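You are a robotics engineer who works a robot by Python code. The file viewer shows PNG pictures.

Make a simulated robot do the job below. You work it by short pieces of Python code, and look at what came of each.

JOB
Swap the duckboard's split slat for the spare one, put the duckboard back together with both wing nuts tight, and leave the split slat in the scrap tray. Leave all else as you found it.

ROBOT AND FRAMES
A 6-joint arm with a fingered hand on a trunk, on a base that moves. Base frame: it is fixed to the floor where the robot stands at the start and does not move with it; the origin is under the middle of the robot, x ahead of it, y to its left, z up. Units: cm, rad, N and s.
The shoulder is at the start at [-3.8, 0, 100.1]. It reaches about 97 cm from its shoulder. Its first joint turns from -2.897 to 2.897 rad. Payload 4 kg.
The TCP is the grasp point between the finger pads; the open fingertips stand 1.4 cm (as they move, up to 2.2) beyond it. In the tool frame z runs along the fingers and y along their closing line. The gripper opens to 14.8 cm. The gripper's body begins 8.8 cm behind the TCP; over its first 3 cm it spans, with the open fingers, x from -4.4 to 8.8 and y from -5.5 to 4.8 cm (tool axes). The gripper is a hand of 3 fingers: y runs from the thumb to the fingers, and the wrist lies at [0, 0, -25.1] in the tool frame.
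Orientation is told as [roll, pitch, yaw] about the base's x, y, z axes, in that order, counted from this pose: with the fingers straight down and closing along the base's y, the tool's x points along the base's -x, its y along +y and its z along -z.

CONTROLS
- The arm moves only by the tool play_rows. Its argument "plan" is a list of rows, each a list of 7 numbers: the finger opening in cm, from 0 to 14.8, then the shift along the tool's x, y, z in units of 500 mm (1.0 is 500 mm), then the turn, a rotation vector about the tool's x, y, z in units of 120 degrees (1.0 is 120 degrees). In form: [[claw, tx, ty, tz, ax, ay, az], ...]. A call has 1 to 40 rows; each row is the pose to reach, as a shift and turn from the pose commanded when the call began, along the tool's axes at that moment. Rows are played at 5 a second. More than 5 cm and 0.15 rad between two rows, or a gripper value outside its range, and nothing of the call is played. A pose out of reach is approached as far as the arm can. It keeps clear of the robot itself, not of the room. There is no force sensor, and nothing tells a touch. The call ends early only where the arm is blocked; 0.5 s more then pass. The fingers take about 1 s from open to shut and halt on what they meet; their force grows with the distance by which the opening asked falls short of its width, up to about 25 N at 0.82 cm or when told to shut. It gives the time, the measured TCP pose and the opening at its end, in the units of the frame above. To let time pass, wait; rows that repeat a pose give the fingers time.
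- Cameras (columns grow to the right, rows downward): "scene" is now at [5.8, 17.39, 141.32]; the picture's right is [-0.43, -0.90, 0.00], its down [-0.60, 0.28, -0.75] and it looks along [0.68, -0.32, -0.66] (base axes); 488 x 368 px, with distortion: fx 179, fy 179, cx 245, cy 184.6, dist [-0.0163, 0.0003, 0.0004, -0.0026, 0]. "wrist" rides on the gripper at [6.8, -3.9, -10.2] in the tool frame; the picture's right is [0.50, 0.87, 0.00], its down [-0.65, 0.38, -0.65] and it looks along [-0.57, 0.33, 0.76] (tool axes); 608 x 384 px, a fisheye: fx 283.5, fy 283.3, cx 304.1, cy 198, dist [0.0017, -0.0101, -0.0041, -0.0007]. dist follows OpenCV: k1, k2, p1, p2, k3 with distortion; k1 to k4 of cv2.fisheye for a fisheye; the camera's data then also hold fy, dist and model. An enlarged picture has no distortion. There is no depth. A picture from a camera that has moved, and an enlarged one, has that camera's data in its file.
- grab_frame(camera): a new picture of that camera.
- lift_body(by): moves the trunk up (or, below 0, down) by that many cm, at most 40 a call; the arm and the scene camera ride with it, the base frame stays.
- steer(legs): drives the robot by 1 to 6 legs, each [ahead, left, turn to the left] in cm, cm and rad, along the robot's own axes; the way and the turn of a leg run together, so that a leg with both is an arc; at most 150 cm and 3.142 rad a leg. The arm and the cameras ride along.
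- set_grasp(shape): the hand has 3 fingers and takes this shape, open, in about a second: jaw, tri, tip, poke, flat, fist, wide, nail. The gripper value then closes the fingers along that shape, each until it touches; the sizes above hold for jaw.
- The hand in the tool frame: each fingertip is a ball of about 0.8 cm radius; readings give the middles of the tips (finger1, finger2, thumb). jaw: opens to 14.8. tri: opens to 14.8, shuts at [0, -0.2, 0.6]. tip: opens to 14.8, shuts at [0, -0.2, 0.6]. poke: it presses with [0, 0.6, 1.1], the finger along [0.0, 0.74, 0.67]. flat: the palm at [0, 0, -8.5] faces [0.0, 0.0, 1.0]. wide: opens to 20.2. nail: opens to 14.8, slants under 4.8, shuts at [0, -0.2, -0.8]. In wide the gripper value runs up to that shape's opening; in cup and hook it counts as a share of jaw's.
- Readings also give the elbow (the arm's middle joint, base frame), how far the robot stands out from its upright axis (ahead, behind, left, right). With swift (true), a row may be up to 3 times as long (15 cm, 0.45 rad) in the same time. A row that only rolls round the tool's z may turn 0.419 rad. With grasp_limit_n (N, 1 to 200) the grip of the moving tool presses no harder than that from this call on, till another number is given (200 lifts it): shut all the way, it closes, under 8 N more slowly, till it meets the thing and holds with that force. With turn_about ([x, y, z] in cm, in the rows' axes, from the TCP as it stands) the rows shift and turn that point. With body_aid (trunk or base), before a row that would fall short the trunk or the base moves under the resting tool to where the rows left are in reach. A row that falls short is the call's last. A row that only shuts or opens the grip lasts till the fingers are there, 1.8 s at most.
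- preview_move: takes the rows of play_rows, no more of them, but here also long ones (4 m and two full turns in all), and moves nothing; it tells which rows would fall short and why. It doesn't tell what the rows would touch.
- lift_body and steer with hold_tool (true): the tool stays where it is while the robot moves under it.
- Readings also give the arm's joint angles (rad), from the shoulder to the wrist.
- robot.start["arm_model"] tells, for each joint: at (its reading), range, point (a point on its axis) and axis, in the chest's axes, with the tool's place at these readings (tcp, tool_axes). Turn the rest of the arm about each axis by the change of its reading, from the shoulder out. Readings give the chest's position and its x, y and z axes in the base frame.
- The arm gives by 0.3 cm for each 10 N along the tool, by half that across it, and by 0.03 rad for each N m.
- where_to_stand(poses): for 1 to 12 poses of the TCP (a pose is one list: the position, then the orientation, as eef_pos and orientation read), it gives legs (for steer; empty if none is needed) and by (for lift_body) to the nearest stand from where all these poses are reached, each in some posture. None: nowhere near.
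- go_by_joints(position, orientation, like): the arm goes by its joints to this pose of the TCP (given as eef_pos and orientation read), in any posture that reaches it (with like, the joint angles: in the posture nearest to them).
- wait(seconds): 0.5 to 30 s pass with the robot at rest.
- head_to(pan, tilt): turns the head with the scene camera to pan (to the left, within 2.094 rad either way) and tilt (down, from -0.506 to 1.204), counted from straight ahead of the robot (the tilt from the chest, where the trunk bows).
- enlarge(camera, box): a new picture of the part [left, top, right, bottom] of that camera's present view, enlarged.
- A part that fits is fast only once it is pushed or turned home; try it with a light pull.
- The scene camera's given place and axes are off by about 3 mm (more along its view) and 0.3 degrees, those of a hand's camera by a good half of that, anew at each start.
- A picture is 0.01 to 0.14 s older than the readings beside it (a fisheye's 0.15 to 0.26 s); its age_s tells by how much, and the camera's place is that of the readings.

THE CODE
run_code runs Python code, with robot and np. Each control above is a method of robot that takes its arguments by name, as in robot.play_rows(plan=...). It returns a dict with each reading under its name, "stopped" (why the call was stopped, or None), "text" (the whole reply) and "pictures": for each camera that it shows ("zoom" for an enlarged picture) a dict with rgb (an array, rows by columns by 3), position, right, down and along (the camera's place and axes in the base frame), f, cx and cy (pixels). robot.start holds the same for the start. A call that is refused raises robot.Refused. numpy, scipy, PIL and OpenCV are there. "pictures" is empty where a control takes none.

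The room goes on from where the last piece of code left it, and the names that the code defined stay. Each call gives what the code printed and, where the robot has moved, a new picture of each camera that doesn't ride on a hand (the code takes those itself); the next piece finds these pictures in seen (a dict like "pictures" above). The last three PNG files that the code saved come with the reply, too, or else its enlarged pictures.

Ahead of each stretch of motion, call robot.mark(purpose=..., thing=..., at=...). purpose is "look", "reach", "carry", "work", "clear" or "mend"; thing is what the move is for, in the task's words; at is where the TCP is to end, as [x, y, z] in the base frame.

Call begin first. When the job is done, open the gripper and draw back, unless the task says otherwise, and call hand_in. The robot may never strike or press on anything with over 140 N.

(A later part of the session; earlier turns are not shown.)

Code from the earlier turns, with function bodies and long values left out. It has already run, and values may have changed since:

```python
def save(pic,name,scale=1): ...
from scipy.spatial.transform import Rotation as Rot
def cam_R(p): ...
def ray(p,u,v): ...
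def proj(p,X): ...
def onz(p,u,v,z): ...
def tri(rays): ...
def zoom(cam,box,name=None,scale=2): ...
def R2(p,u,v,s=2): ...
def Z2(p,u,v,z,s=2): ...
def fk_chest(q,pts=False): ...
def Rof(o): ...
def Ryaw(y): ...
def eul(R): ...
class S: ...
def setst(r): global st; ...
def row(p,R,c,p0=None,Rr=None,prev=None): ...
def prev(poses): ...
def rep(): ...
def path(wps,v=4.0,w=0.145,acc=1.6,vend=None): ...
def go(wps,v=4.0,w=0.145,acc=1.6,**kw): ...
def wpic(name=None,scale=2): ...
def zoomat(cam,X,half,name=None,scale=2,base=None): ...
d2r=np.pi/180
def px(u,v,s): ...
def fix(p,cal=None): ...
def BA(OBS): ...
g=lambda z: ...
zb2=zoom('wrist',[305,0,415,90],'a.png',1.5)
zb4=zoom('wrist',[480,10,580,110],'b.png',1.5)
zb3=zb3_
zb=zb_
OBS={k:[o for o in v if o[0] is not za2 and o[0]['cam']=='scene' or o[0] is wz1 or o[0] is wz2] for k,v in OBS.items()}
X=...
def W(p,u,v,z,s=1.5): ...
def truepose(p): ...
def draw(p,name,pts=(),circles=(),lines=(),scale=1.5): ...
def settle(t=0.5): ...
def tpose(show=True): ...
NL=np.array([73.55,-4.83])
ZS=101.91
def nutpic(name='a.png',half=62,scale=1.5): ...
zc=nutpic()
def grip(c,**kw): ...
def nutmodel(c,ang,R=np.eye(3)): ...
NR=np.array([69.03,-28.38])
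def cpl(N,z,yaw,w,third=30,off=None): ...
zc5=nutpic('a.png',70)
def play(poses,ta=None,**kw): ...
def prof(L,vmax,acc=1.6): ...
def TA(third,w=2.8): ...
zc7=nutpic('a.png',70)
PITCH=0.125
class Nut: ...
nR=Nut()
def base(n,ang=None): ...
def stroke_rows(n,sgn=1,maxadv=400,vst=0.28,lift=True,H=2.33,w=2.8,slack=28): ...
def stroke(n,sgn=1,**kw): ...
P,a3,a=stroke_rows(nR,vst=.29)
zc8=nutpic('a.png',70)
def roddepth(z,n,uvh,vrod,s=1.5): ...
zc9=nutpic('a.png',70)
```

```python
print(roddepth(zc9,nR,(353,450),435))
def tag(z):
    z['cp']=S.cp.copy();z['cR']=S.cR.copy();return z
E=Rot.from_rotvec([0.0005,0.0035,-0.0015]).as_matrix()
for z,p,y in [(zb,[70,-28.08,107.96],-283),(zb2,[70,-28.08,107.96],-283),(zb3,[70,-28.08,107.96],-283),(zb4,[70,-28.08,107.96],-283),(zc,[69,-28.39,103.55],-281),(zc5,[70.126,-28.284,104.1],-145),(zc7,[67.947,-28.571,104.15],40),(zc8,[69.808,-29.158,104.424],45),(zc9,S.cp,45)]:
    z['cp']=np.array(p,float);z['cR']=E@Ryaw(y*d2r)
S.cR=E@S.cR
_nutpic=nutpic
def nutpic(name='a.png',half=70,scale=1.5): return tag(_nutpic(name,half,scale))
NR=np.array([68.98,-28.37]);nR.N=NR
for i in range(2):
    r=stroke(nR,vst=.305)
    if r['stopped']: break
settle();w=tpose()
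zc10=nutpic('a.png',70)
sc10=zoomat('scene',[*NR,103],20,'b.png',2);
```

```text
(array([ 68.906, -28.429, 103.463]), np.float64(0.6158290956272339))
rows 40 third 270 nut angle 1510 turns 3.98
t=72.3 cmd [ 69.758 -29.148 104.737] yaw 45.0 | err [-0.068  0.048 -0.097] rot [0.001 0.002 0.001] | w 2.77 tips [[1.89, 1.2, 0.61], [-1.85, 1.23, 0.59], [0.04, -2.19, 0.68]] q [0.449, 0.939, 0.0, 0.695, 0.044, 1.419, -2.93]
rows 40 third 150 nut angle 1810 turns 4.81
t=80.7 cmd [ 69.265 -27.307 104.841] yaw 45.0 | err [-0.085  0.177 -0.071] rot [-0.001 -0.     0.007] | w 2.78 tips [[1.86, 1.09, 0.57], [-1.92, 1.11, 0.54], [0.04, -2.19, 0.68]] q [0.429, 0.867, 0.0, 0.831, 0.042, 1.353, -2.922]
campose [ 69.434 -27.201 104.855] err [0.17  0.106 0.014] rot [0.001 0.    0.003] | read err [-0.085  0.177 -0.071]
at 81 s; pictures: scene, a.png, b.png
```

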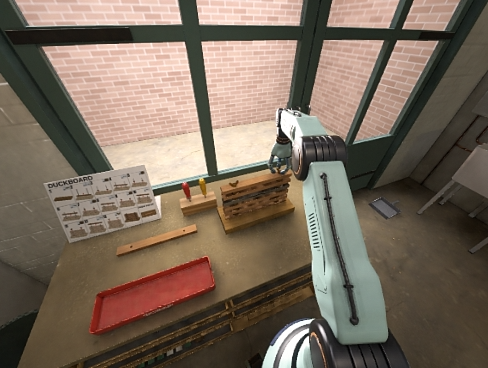

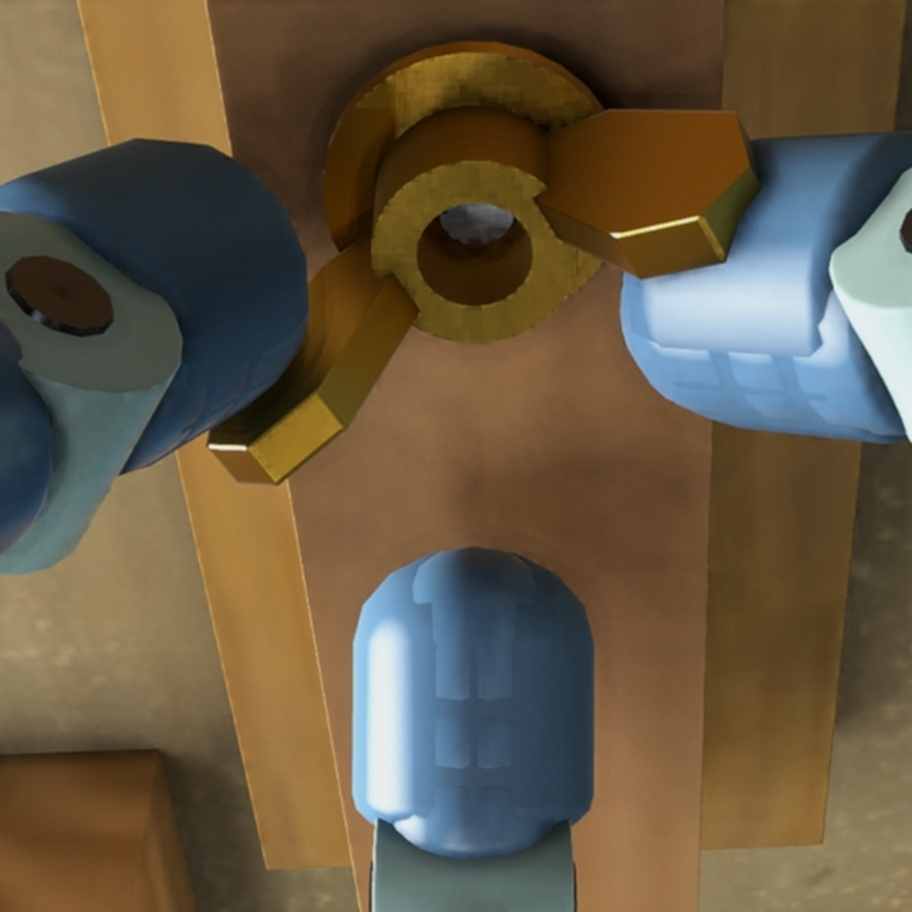

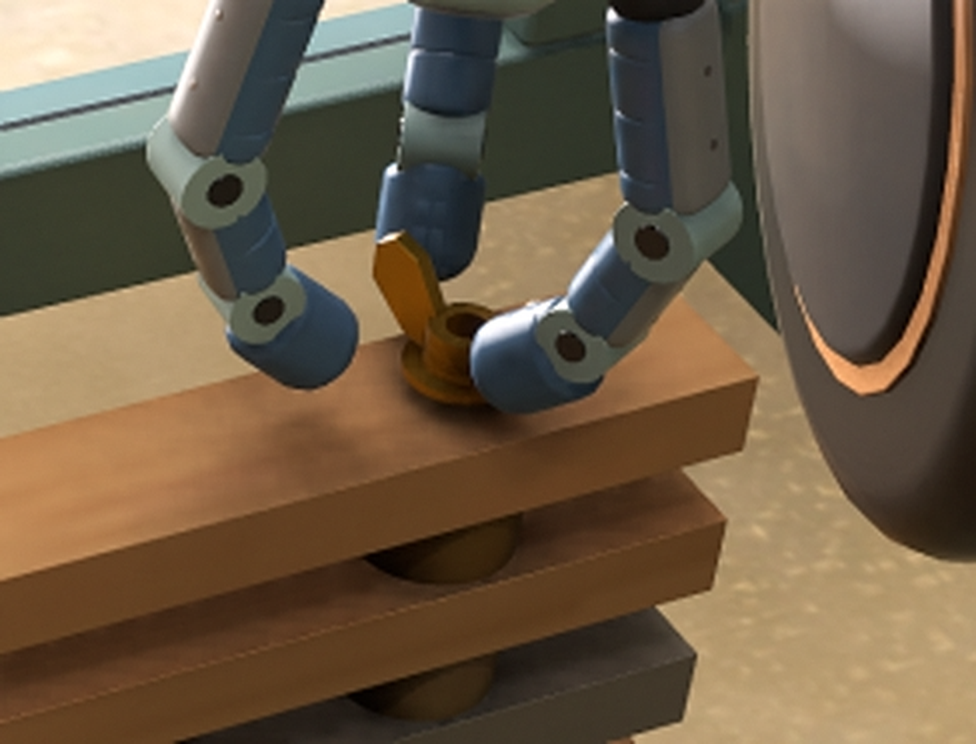

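```python
print(roddepth(zc10,nR,(475,254),244))
def hold(N,z,yaw,w,ah=150,off=0.15):
    d=Ryaw(yaw)@np.array([np.cos(ah*d2r),np.sin(ah*d2r),0])
    return (np.array([N[0]-off*d[0],N[1]-off*d[1],z]),yaw,w)
def hop_to(n,yaw,ah,w=4.2,H=1.8):
    zb=base(n);zt=zb+4.85;y0=S.yaw;p0=S.cp.copy();P=[];pe=hold(n.N,zt,yaw,w,ah)[0];c0=S.claw
    fr=prof(yaw-y0,0.41,2.2)
    for i,f in enumerate(fr):
        g_=max(0,(f-fr[1])/(1-fr[1]));p=p0+(pe-p0)*g_;p[2]=p0[2]+(zt-p0[2])*min(1,(i+1)/2.3)
        P.append((p,y0+f*(yaw-y0),c0+(w-c0)*min(1,2*g_)))
    for dz in (2.2,1.0,.25,0): P.append(hold(n.N,zb+H+dz,yaw,w,ah))
    return P
robot.mark(purpose='work',thing='right wing nut',at=[*NR,base(nR)+1.8])
P=hop_to(nR,-290*d2r,150);P.append((P[-1][0],P[-1][1],0))
play(P,swift=True,grasp_limit_n=4);rep();S.a3=None
settle(1.0);w=tpose();rep()
zc11=nutpic('a.png',70)
sc11=zoomat('scene',[*NR,103],20,'b.png',2);
```

```text
(array([ 69.106, -28.436, 103.671]), np.float64(0.672091402636795))
t=86.8 cmd [ 69.006 -28.518 104.311] yaw -290.0 | err [-0.016 -0.012  0.069] rot [ 0.002 -0.004  0.005] | w 0.91 tips [[1.32, 0.73, 0.74], [-1.4, 0.82, 0.56], [0.03, -1.3, 0.71]] q [0.449, 0.885, 0.0, 0.812, 0.049, 1.351, 2.906]
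campose [ 69.202 -28.442 104.217] err [ 0.196  0.076 -0.094] rot [ 0.003 -0.006  0.006] | read err [0.024 0.018 0.039]
t=87.8 cmd [ 69.006 -28.518 104.311] yaw -290.0 | err [0.024 0.018 0.039] rot [ 0.001 -0.006  0.005] | w 0.91 tips [[1.29, 0.63, 0.56], [-1.29, 0.7, 0.6], [0.0, -1.14, 0.64]] q [0.447, 0.885, 0.0, 0.812, 0.049, 1.351, 2.906]
at 88 s; pictures: scene, a.png, b.png
```

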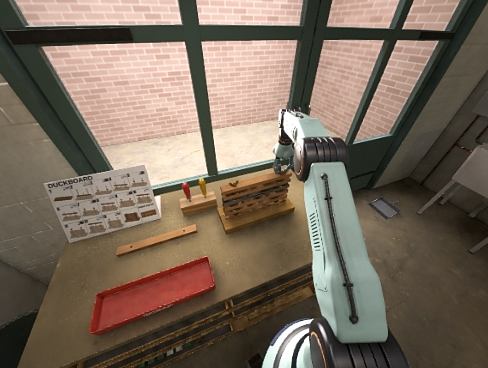

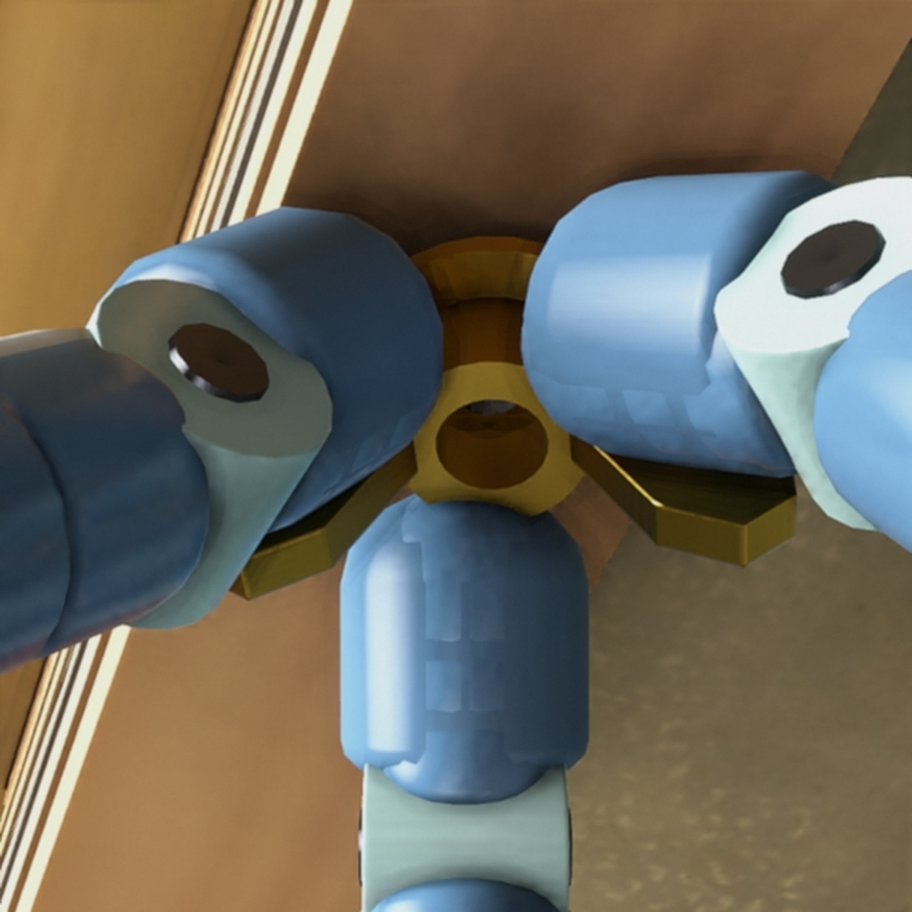

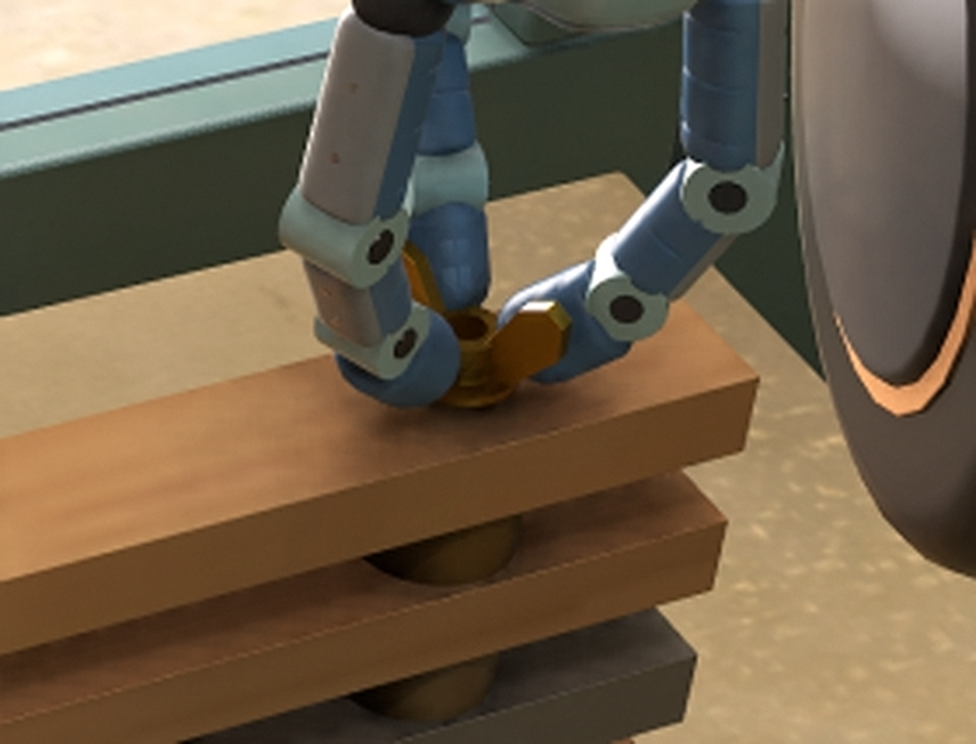

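```python
print(roddepth(zc11,nR,(493,443),414))
def hstroke(n,y1,ah=150,H=1.8,dH=0.0,v=0.28,off=0.15,claw=0):
    y0=S.yaw/d2r;P=[];a0=n.ang;H0=S.cp[2]-base(n)
    for f in prof((y1-y0)*d2r,v,2.2):
        y=y0+f*(y1-y0);P.append(hold(n.N,base(n,a0+y-y0)+H0+(H+dH-H0)*min(1,2*f),y*d2r,claw,ah,off))
    n.ang=a0+y1-y0;return P
robot.mark(purpose='work',thing='right wing nut',at=[*NR,base(nR)+2.0])
play(hstroke(nR,45,dH=.08),swift=True);rep();print((nR.ang-nR.ang0)/360)
settle();w=tpose();rep()
zc12=nutpic('a.png',70)
sc12=zoomat('scene',[*NR,103],14,'b.png',2);
```

```text
(array([ 69.071, -28.475, 103.671]), np.float64(0.8053754528586836))
t=93.0 cmd [ 68.941 -28.515 104.507] yaw 45.0 | err [-0.031 -0.105 -0.027] rot [-0.001 -0.004  0.004] | w 0.82 tips [[1.23, 0.74, 0.61], [-1.29, 0.77, 0.58], [0.09, -1.13, 0.79]] q [0.449, 0.887, 0.0, 0.805, 0.045, 1.36, -2.937]
5.738888888888889
campose [ 69.122 -28.525 104.47 ] err [ 0.18  -0.01  -0.037] rot [-0.    -0.002  0.001] | read err [-0.021 -0.095 -0.037]
t=93.5 cmd [ 68.941 -28.515 104.507] yaw 45.0 | err [-0.021 -0.095 -0.037] rot [ 0.    -0.001  0.003] | w 0.77 tips [[1.23, 0.74, 0.61], [-1.33, 0.68, 0.66], [0.09, -1.13, 0.79]] q [0.449, 0.887, 0.0, 0.806, 0.045, 1.358, -2.936]
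at 93 s; pictures: scene, a.png, b.png
```

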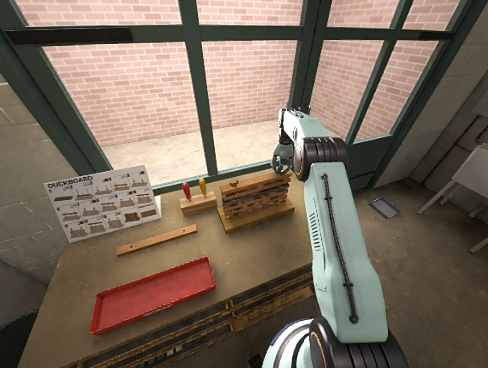

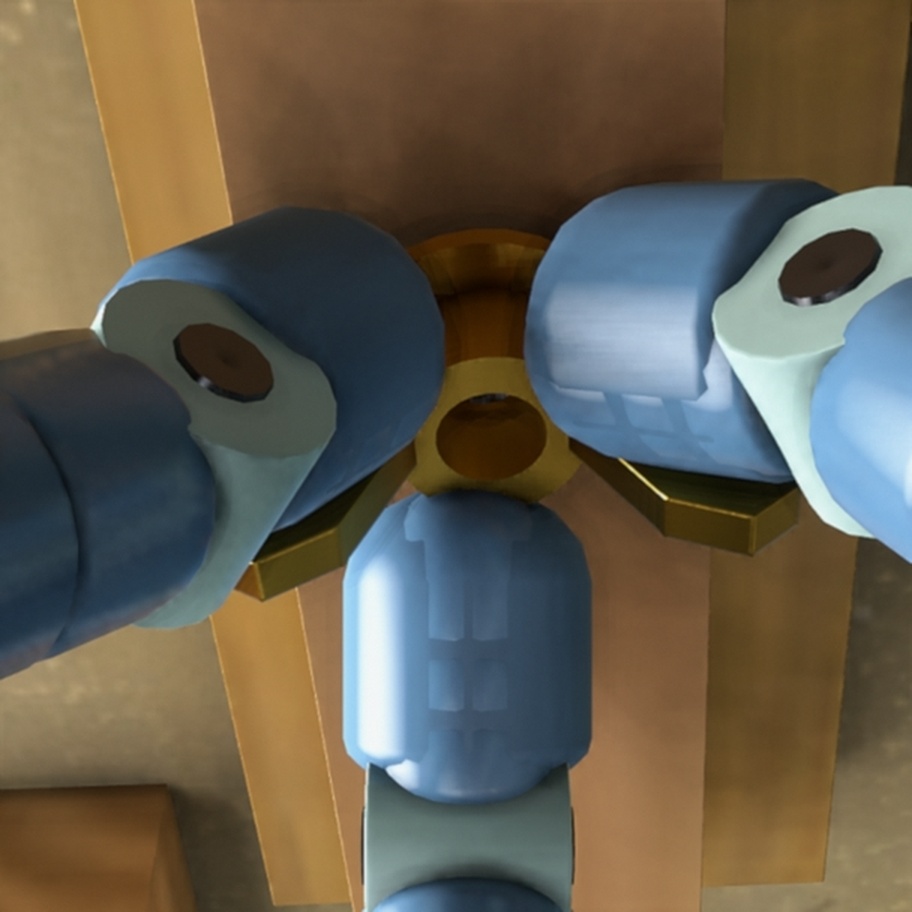

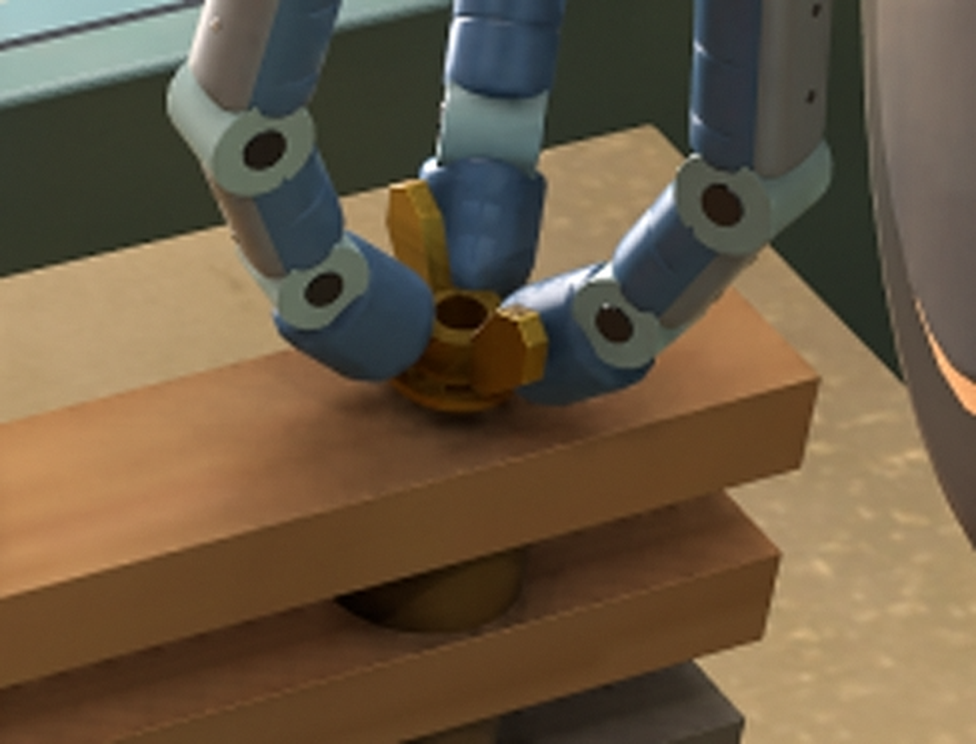

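```python
def regrip(n,yaw,ah,H=1.8,wo=5.8,off=0.15):
    y0=S.yaw;p0=S.cp.copy();pe=hold(n.N,base(n)+H,yaw,0,ah,off)[0]
    P=[(p0,y0,wo)]+[(p0+(pe-p0)*f,y0+f*(yaw-y0),wo) for f in prof(yaw-y0,0.41,2.2)]
    P+=[(pe,yaw,3.4),(pe,yaw,0)]
    return P
robot.mark(purpose='work',thing='right wing nut',at=[*NR,base(nR)+2.0])
play(regrip(nR,-255*d2r,30),swift=True,grasp_limit_n=4);rep()
settle();zc13=nutpic('a.png',70)
play(hstroke(nR,45,ah=30,dH=.15),swift=True);rep();print((nR.ang-nR.ang0)/360)
settle();w=tpose();rep()
zc14=nutpic('b.png',70)
sc14=zoomat('scene',[*NR,103],14,'c.png',2);
```

```text
t=99.6 cmd [ 69.019 -28.225 104.427] yaw -255.0 | err [-0.089  0.105 -0.127] rot [ 0.003 -0.     0.006] | w 1.18 tips [[1.4, 0.8, 0.62], [-1.21, 0.57, 0.73], [0.11, -1.55, 0.55]] q [0.445, 0.881, 0.0, 0.815, 0.047, 1.356, 2.299]
t=104.6 cmd [ 69.125 -28.331 104.682] yaw 45.0 | err [-0.065 -0.019 -0.032] rot [ 0.004 -0.004  0.006] | w 1.03 tips [[0.97, 0.72, 0.34], [-0.89, 0.34, 0.37], [0.02, -0.86, 0.45]] q [0.445, 0.885, 0.0, 0.801, 0.047, 1.367, -2.937]
6.572222222222222
campose [ 69.08  -28.112 104.727] err [-0.045  0.219  0.045] rot [ 0.003 -0.001  0.006] | read err [-0.065 -0.019 -0.032]
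t=105.1 cmd [ 69.125 -28.331 104.682] yaw 45.0 | err [-0.065 -0.019 -0.032] rot [ 0.004 -0.004  0.006] | w 1.03 tips [[0.97, 0.72, 0.34], [-0.89, 0.34, 0.37], [0.02, -0.86, 0.45]] q [0.445, 0.885, 0.0, 0.801, 0.049, 1.367, -2.937]
at 105 s; pictures: scene, a.png, b.png, c.png
```

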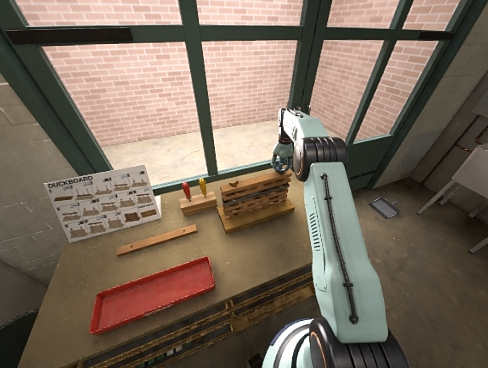

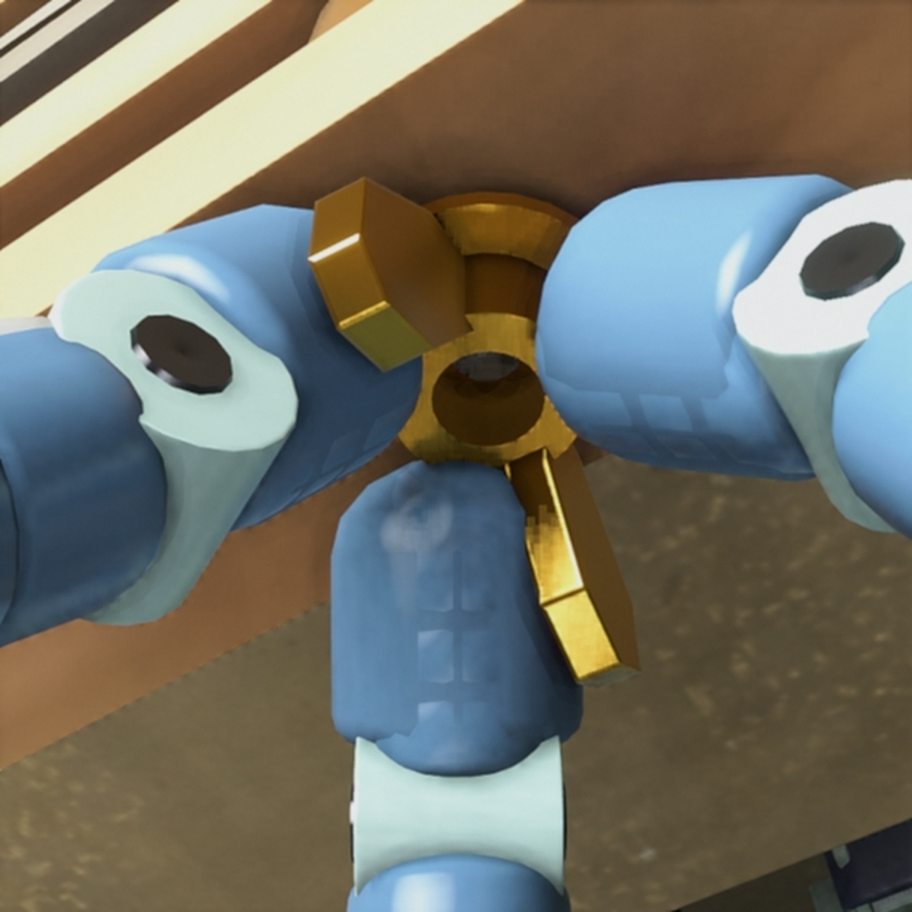

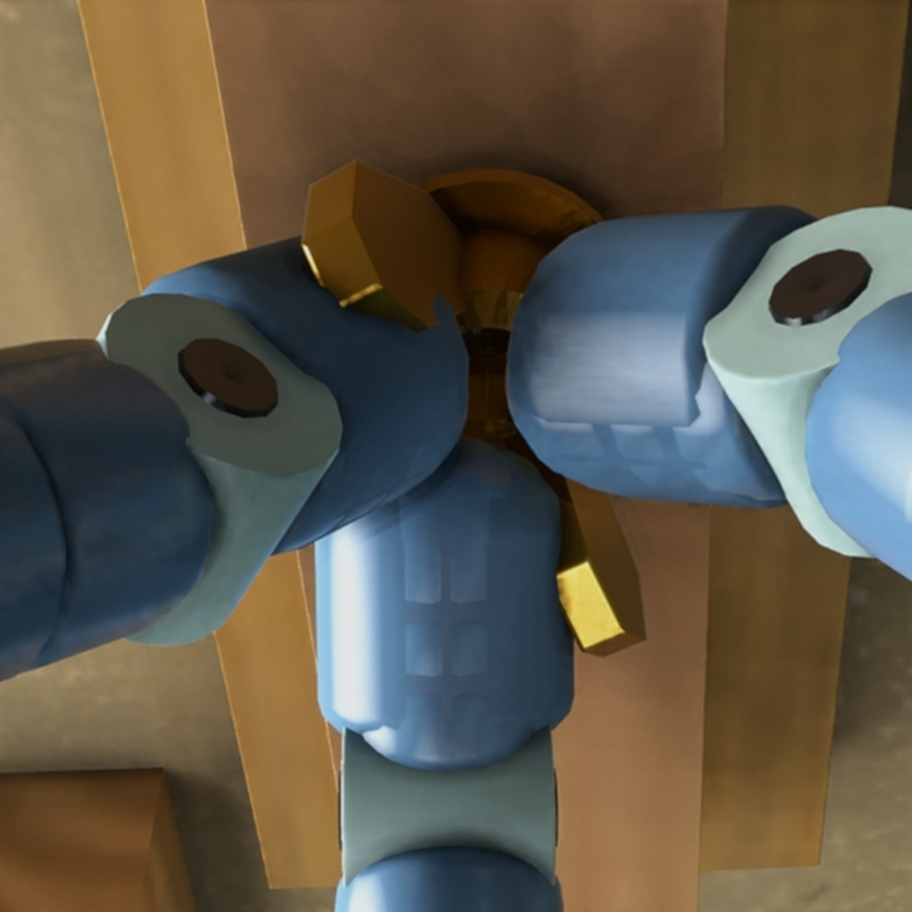

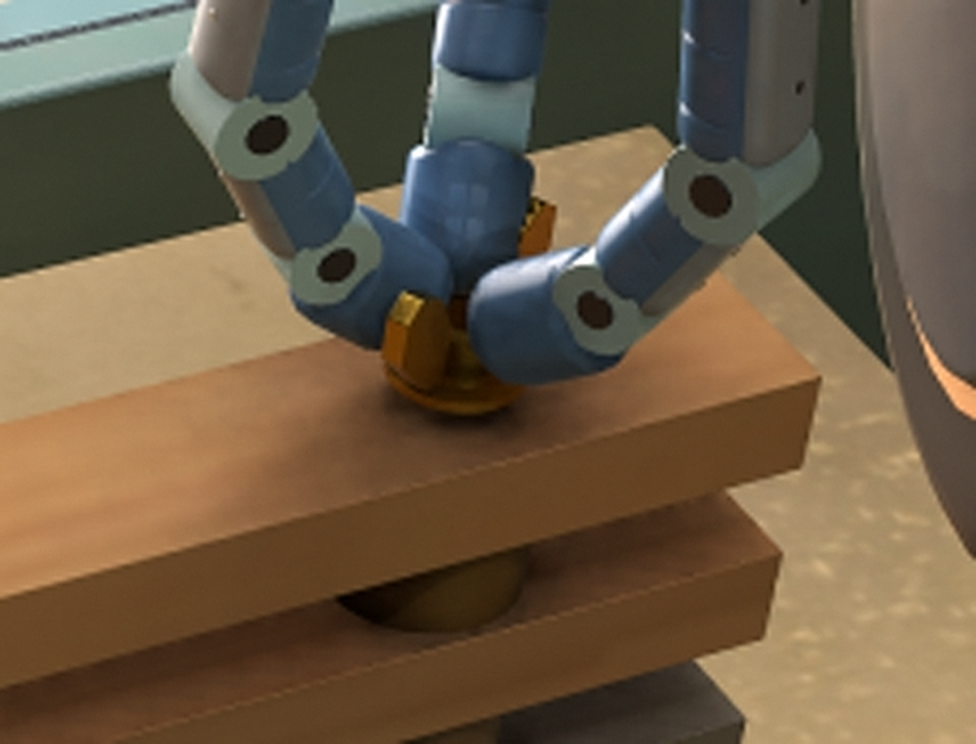

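```python
print(roddepth(zc13,nR,(488,398),381))
ZFREE=ZS+0.44
robot.mark(purpose='reach',thing='right wing nut',at=[*NR,ZFREE+1.75])
p=hold([69.03,-28.4],ZFREE+1.75,S.yaw,3.6,30,0.1)[0]
play([(S.cp,S.yaw,3.6),(p,S.yaw,3.6),(p,S.yaw,3.3),(p,S.yaw,0)],grasp_limit_n=4);rep()
settle(0.8);w=tpose();rep()
zc15=nutpic('b.png',70)
sc15=zoomat('scene',[*NR,103],14,'c.png',2);
```

```text
(array([ 69.189, -28.597, 103.892]), np.float64(0.6678015907189234))
t=107.8 cmd [ 69.127 -28.374 104.1  ] yaw 45.0 | err [-0.107  0.114 -0.09 ] rot [ 0.004 -0.003 -0.   ] | w 1.25 tips [[1.53, 0.75, 0.7], [-1.24, 0.58, 0.72], [0.02, -1.56, 0.56]] q [0.445, 0.89, 0.0, 0.806, 0.047, 1.354, -2.932]
campose [ 69.24  -28.335 104.033] err [ 0.113  0.039 -0.067] rot [ 0.004 -0.002  0.   ] | read err [-0.107  0.104 -0.14 ]
t=108.7 cmd [ 69.127 -28.374 104.1  ] yaw 45.0 | err [-0.107  0.104 -0.14 ] rot [ 0.004 -0.003 -0.   ] | w 1.35 tips [[1.39, 0.69, 0.58], [-1.21, 0.55, 0.57], [0.03, -1.26, 0.57]] q [0.445, 0.89, 0.0, 0.808, 0.047, 1.353, -2.932]
at 109 s; pictures: scene, b.png, c.png
```

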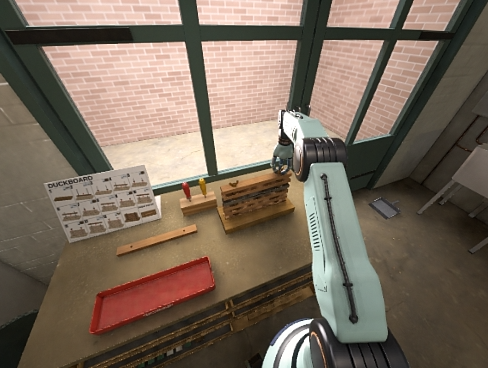

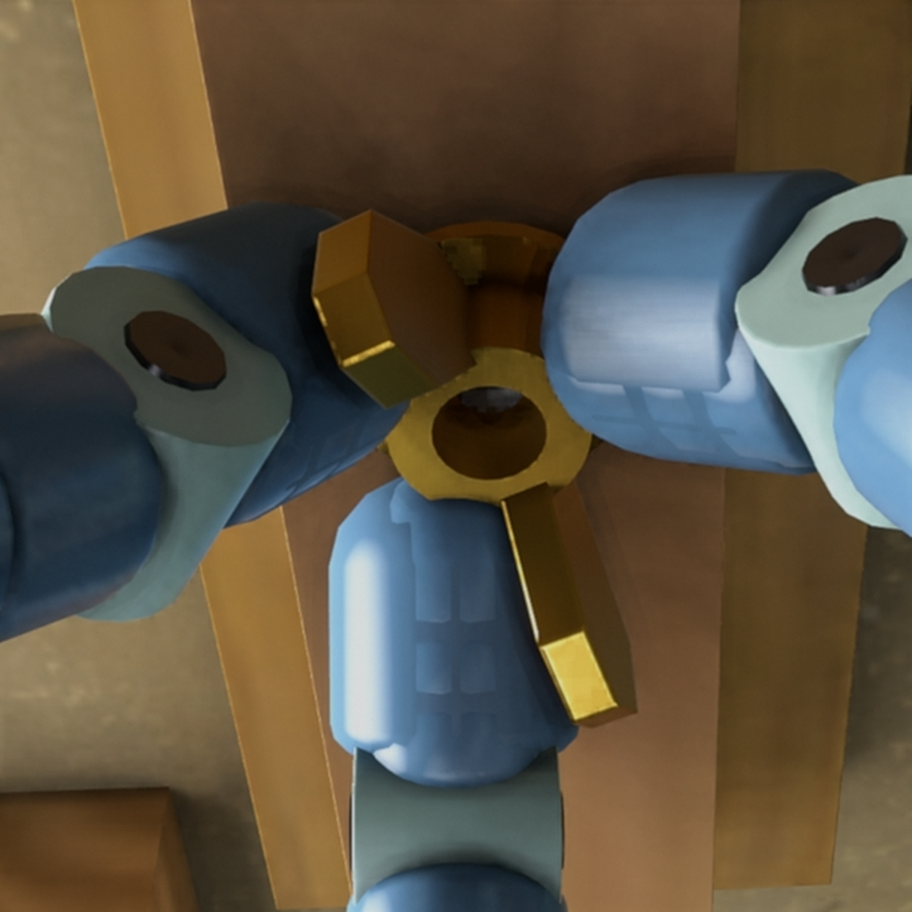

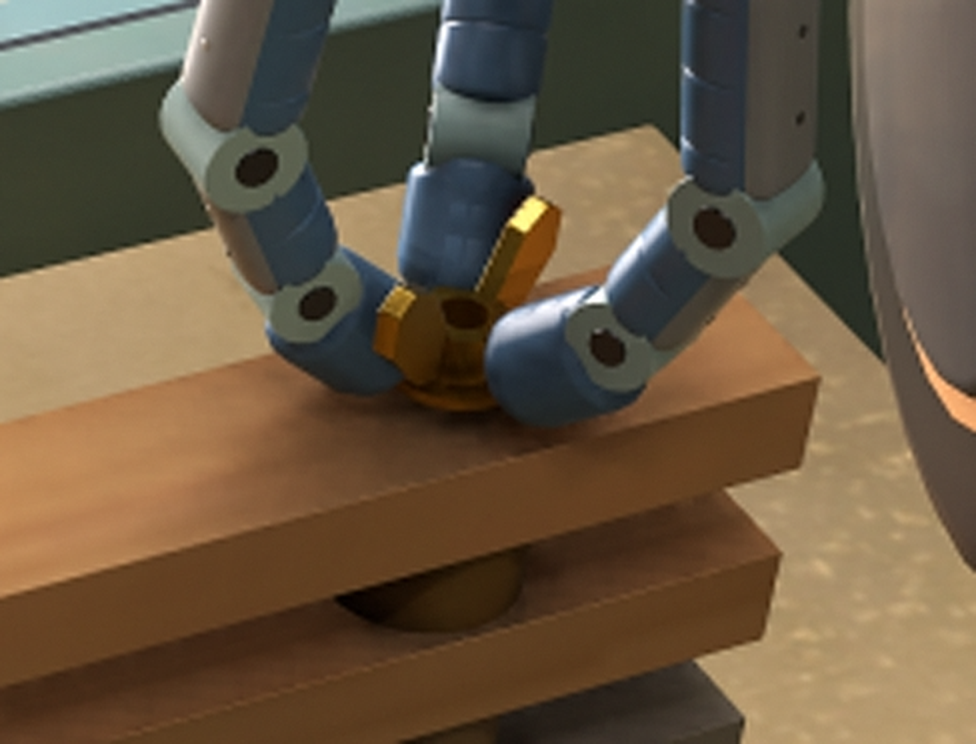

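```python
nv=np.array([np.sin(79.07*d2r),-np.cos(79.07*d2r),0]);tv=np.array([np.cos(79.07*d2r),np.sin(79.07*d2r),0])
def AB(a,b,z): return a*nv+b*tv+np.array([0,0,z])
def ab(p): return np.array([p[0]*nv[0]+p[1]*nv[1],p[0]*tv[0]+p[1]*tv[1]])
T=78.2
print(ab(NR),ab(NL),ab(X['jigFR']),ab(X['tabFR']))
robot.mark(purpose='carry',thing='right wing nut',at=list(AB(58,-30,T+1.85)))
p=S.cp.copy()
play([(p+[0,0,dz],S.yaw,0) for dz in (.15,.45,.8,1.1,1.3)]);rep()
settle();w=tpose()
zc16=nutpic('b.png',70)
sc16=zoomat('scene',[*NR,103],14,'c.png',2);
```

```text
[ 73.108 -14.776] [73.132  9.203] [ 65.152 -22.719] [ 36.846 -42.689]
t=109.9 cmd [ 69.127 -28.374 105.4  ] yaw 45.0 | err [ 0.043 -0.036  0.01 ] rot [ 0.004 -0.003 -0.   ] | w 1.18 tips [[1.26, 0.75, 0.59], [-1.21, 0.55, 0.57], [0.03, -1.26, 0.57]] q [0.447, 0.885, 0.0, 0.78, 0.047, 1.386, -2.932]
campose [ 69.133 -28.276 105.323] err [ 0.006  0.098 -0.077] rot [ 0.004 -0.002  0.   ] | read err [ 0.063 -0.036  0.   ]
at 110 s; pictures: scene, b.png, c.png
```

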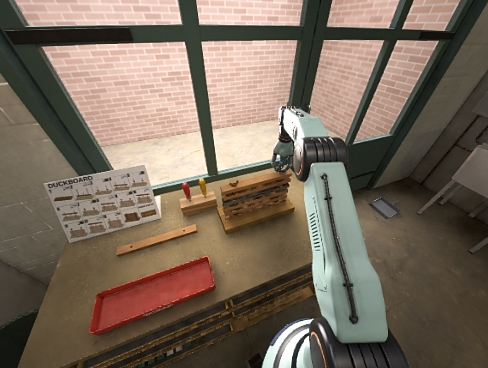

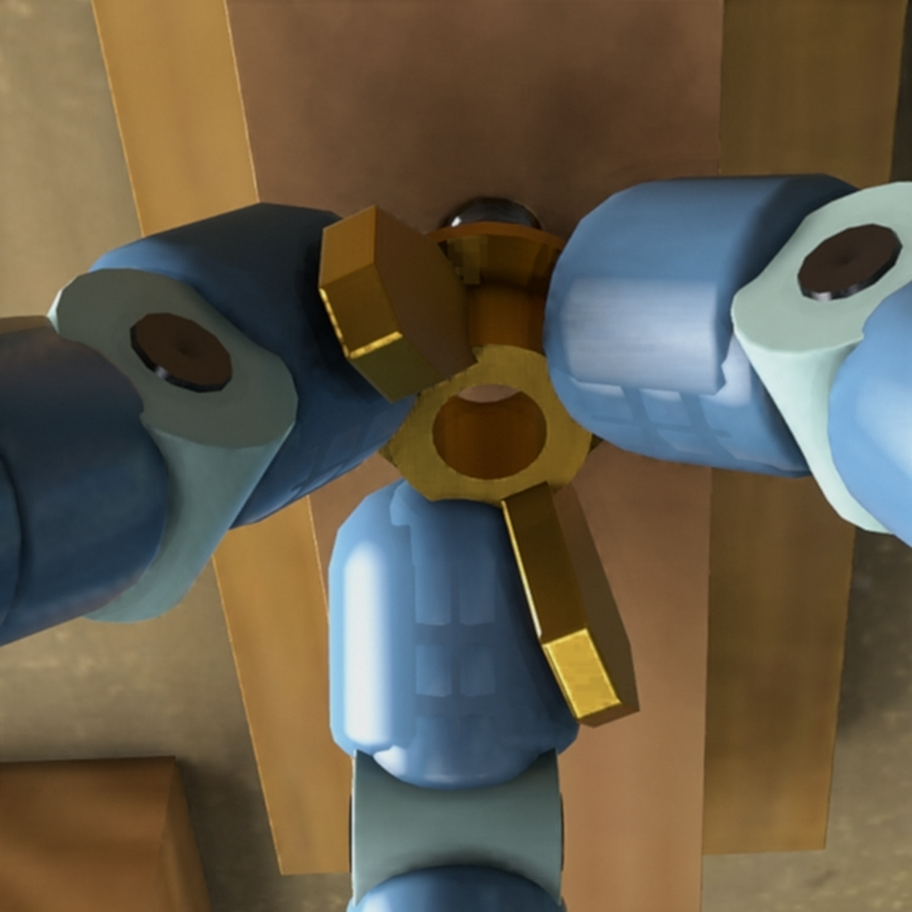

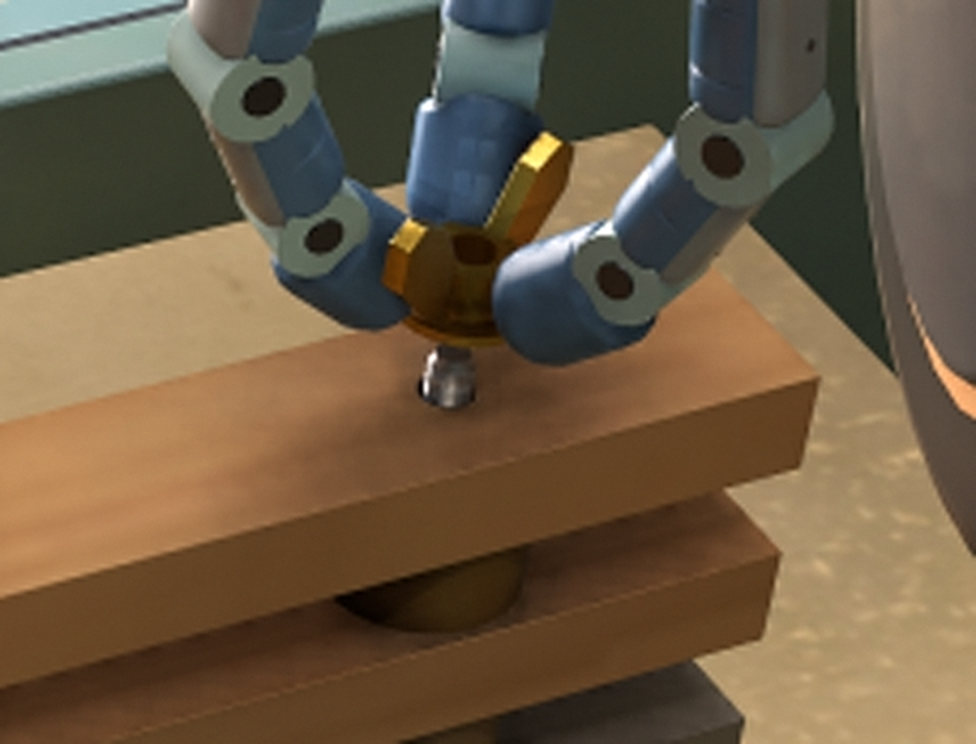

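```python
go([(AB(71.5,-16,107),35*d2r,0),(AB(61,-27,104),-10*d2r,0),(AB(58,-30,90),-60*d2r,0),(AB(58,-30,T+3.5),-85*d2r,0)],v=3.5)
go([(AB(58,-30,T+1.9),-85*d2r,0)],v=0.8,acc=1)
settle();w=tpose();rep()
zc17=nutpic('b.png',70)
sc17=zoomat('scene',S.cp,14,'c.png',2);wpic('a.png');
```

```text
t=114.5 cmd [ 51.26  -40.453  81.7  ] yaw -85.0 | err [ 0.19   0.043 -0.08 ] rot [-0.003 -0.001  0.002] | w 1.35 tips [[1.26, 0.75, 0.59], [-1.21, 0.55, 0.57], [-0.13, -1.35, 0.58]] q [0.745, 1.033, 0.0, 1.255, 0.096, 0.777, -1.025]
t=115.6 cmd [ 51.26  -40.453  80.1  ] yaw -85.0 | err [ 0.01   0.003 -0.   ] rot [-0.002 -0.001  0.005] | w 1.35 tips [[1.26, 0.75, 0.59], [-1.21, 0.55, 0.57], [-0.13, -1.35, 0.58]] q [0.745, 1.063, 0.0, 1.243, 0.099, 0.761, -1.03]
campose [ 51.34  -40.515  80.117] err [ 0.08  -0.062  0.017] rot [-0.004 -0.002  0.003] | read err [0.02  0.003 0.03 ]
t=116.1 cmd [ 51.26  -40.453  80.1  ] yaw -85.0 | err [0.02  0.003 0.03 ] rot [-0.002 -0.001  0.005] | w 1.35 tips [[1.26, 0.75, 0.59], [-1.21, 0.55, 0.57], [-0.13, -1.35, 0.58]] q [0.745, 1.063, 0.0, 1.243, 0.099, 0.759, -1.03]
at 116 s; pictures: scene, b.png, c.png, a.png
```

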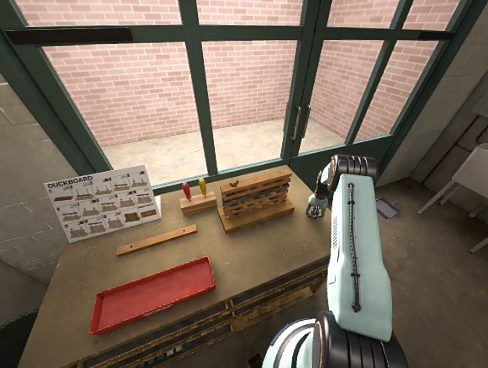

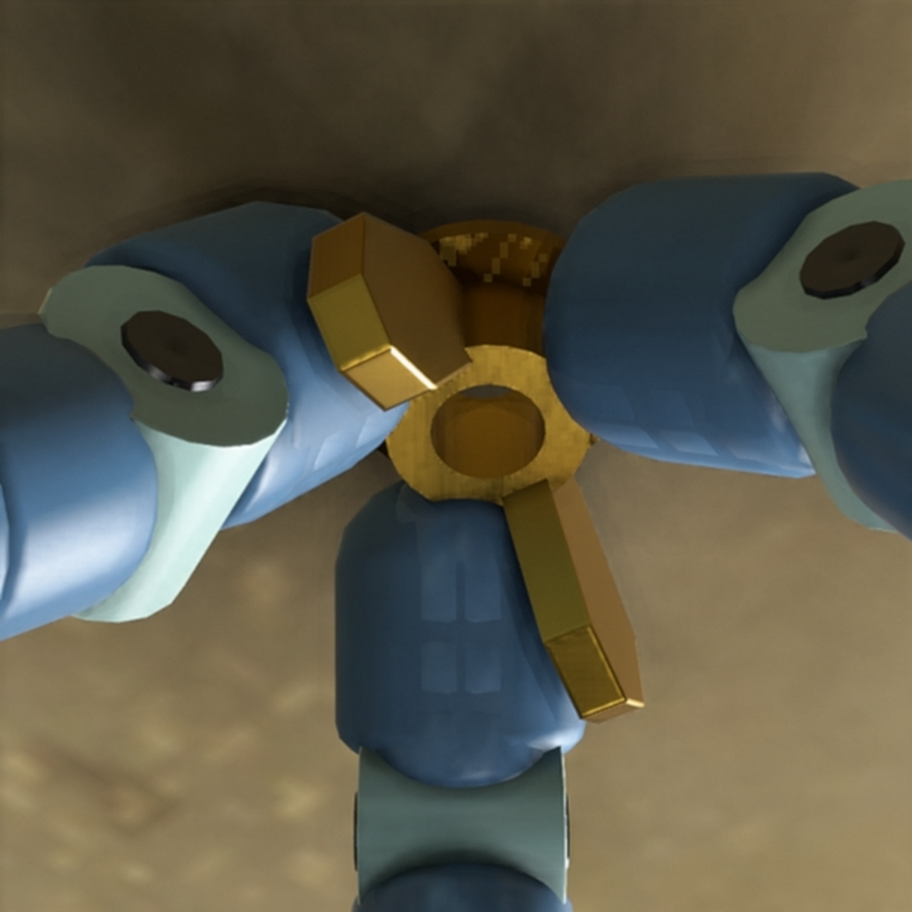

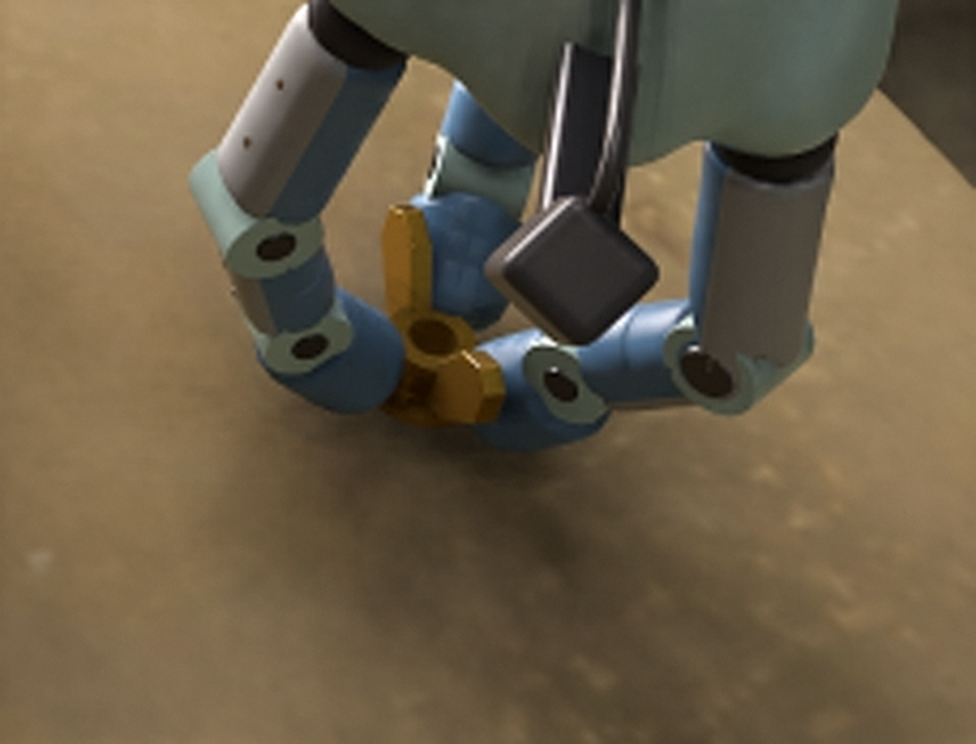

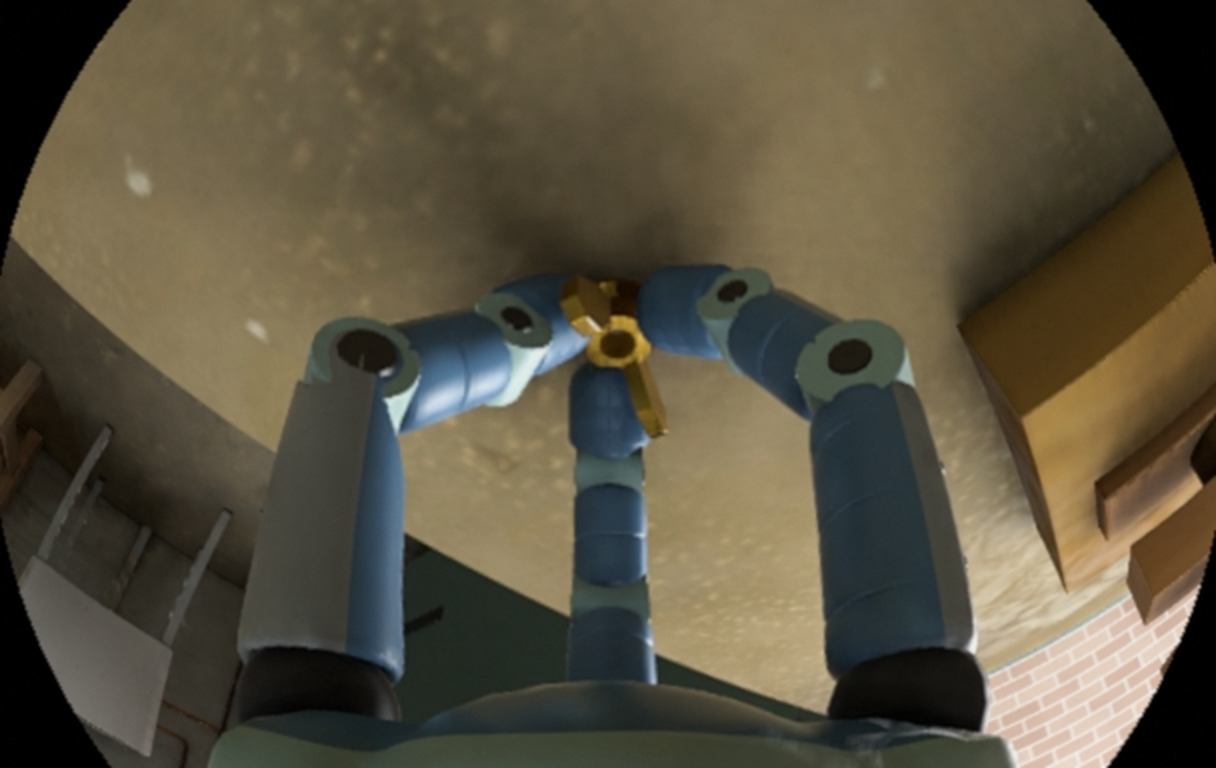

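```python
wq=S.w
for nme,uv in (('jigFRb',(959,326)),('jigFR',(1022,417)),('spot',(138,182))):
    o,d=ray(fix(wq),*px(*uv,2));c=X[nme];k=((c-o)[:2]@d[:2])/(d[:2]@d[:2]);print(nme,o+k*d,c)
OBS['jigFRb'].append((wq,959,326,2));OBS['jigFR'].append((wq,1022,417,2));OBS['spot'].append((wq,138,182,2))
for k in ('jigFRb','jigFR','spot'): print(k,tri([ray(fix(p),*px(u,v,s)) for p,u,v,s in OBS[k]]))
```

```text
jigFRb [ 59.556 -34.663  78.215] [ 59.557 -34.639  78.409]
jigFR [ 59.66  -34.689  82.025] [ 59.662 -34.661  82.147]
spot [ 37.429 -43.884  78.128] [ 37.52  -43.97   77.975]
jigFRb (array([ 59.555, -34.652,  78.359]), [0.03, 0.08, 0.04, 0.03, 0.1])
jigFR (array([ 59.649, -34.683,  82.118]), [0.02, 0.06, 0.04, 0.06, 0.03, 0.07])
spot (array([ 37.474, -43.939,  78.036]), [0.02, 0.08, 0.09])
at 116 s; pictures: none, as the robot has not moved
```

```python
p=AB(58,-30,79.92)
play([(p,S.yaw,0),(p,S.yaw,0),(p+[0,0,.03],S.yaw,3.6)]);rep()
settle();zc18=nutpic('a.png',70)
PARK={'nutR':dict(p=p.copy(),yaw=S.yaw)}
nL=Nut();nL.N=NL.copy();nL.ang=79.;nL.ang0=79.;nL.lim=(-269,66)
robot.mark(purpose='reach',thing='left wing nut',at=list(cpl(NL,104.2,-266*d2r,2.8,150)[0]))
pe=cpl(NL,107.2,-266*d2r,2.8,150)[0]
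go([(AB(58,-30,84),-87*d2r,3.6),(AB(58,-22,98),-140*d2r,3.4),(AB(63,-5,108.5),-205*d2r,3.0),(pe,-266*d2r,2.8)],grasp_limit_n=200)
settle();w=tpose()
zd1=tag(zoomat('wrist',[*NL,103.07],60,'b.png',1.5))
sd6=zoomat('scene',AB(58,-30,79),14,'c.png',2)
```

```text
t=117.6 cmd [ 51.26  -40.453  79.95 ] yaw -85.0 | err [ 0.     0.033 -0.08 ] rot [-0.002 -0.001  0.005] | w 3.68 tips [[2.32, 1.25, 0.61], [-2.12, 1.21, 0.6], [-0.04, -2.57, 0.64]] q [0.745, 1.066, 0.0, 1.241, 0.099, 0.757, -1.03]
t=123.8 cmd [ 72.935  -3.918 107.2  ] yaw -266.0 | err [-0.095  0.118 -0.18 ] rot [ 0.001 -0.001  0.003] | w 2.84 tips [[1.94, 1.06, 0.55], [-1.93, 1.1, 0.54], [0.02, -2.16, 0.59]] q [0.063, 0.656, 0.0, 1.15, 0.007, 1.234, 2.882]
campose [ 72.8    -3.877 107.027] err [-0.134  0.041 -0.173] rot [-0.002 -0.001  0.005] | read err [-0.075  0.118 -0.15 ]
at 124 s; pictures: scene, a.png, b.png, c.png
```

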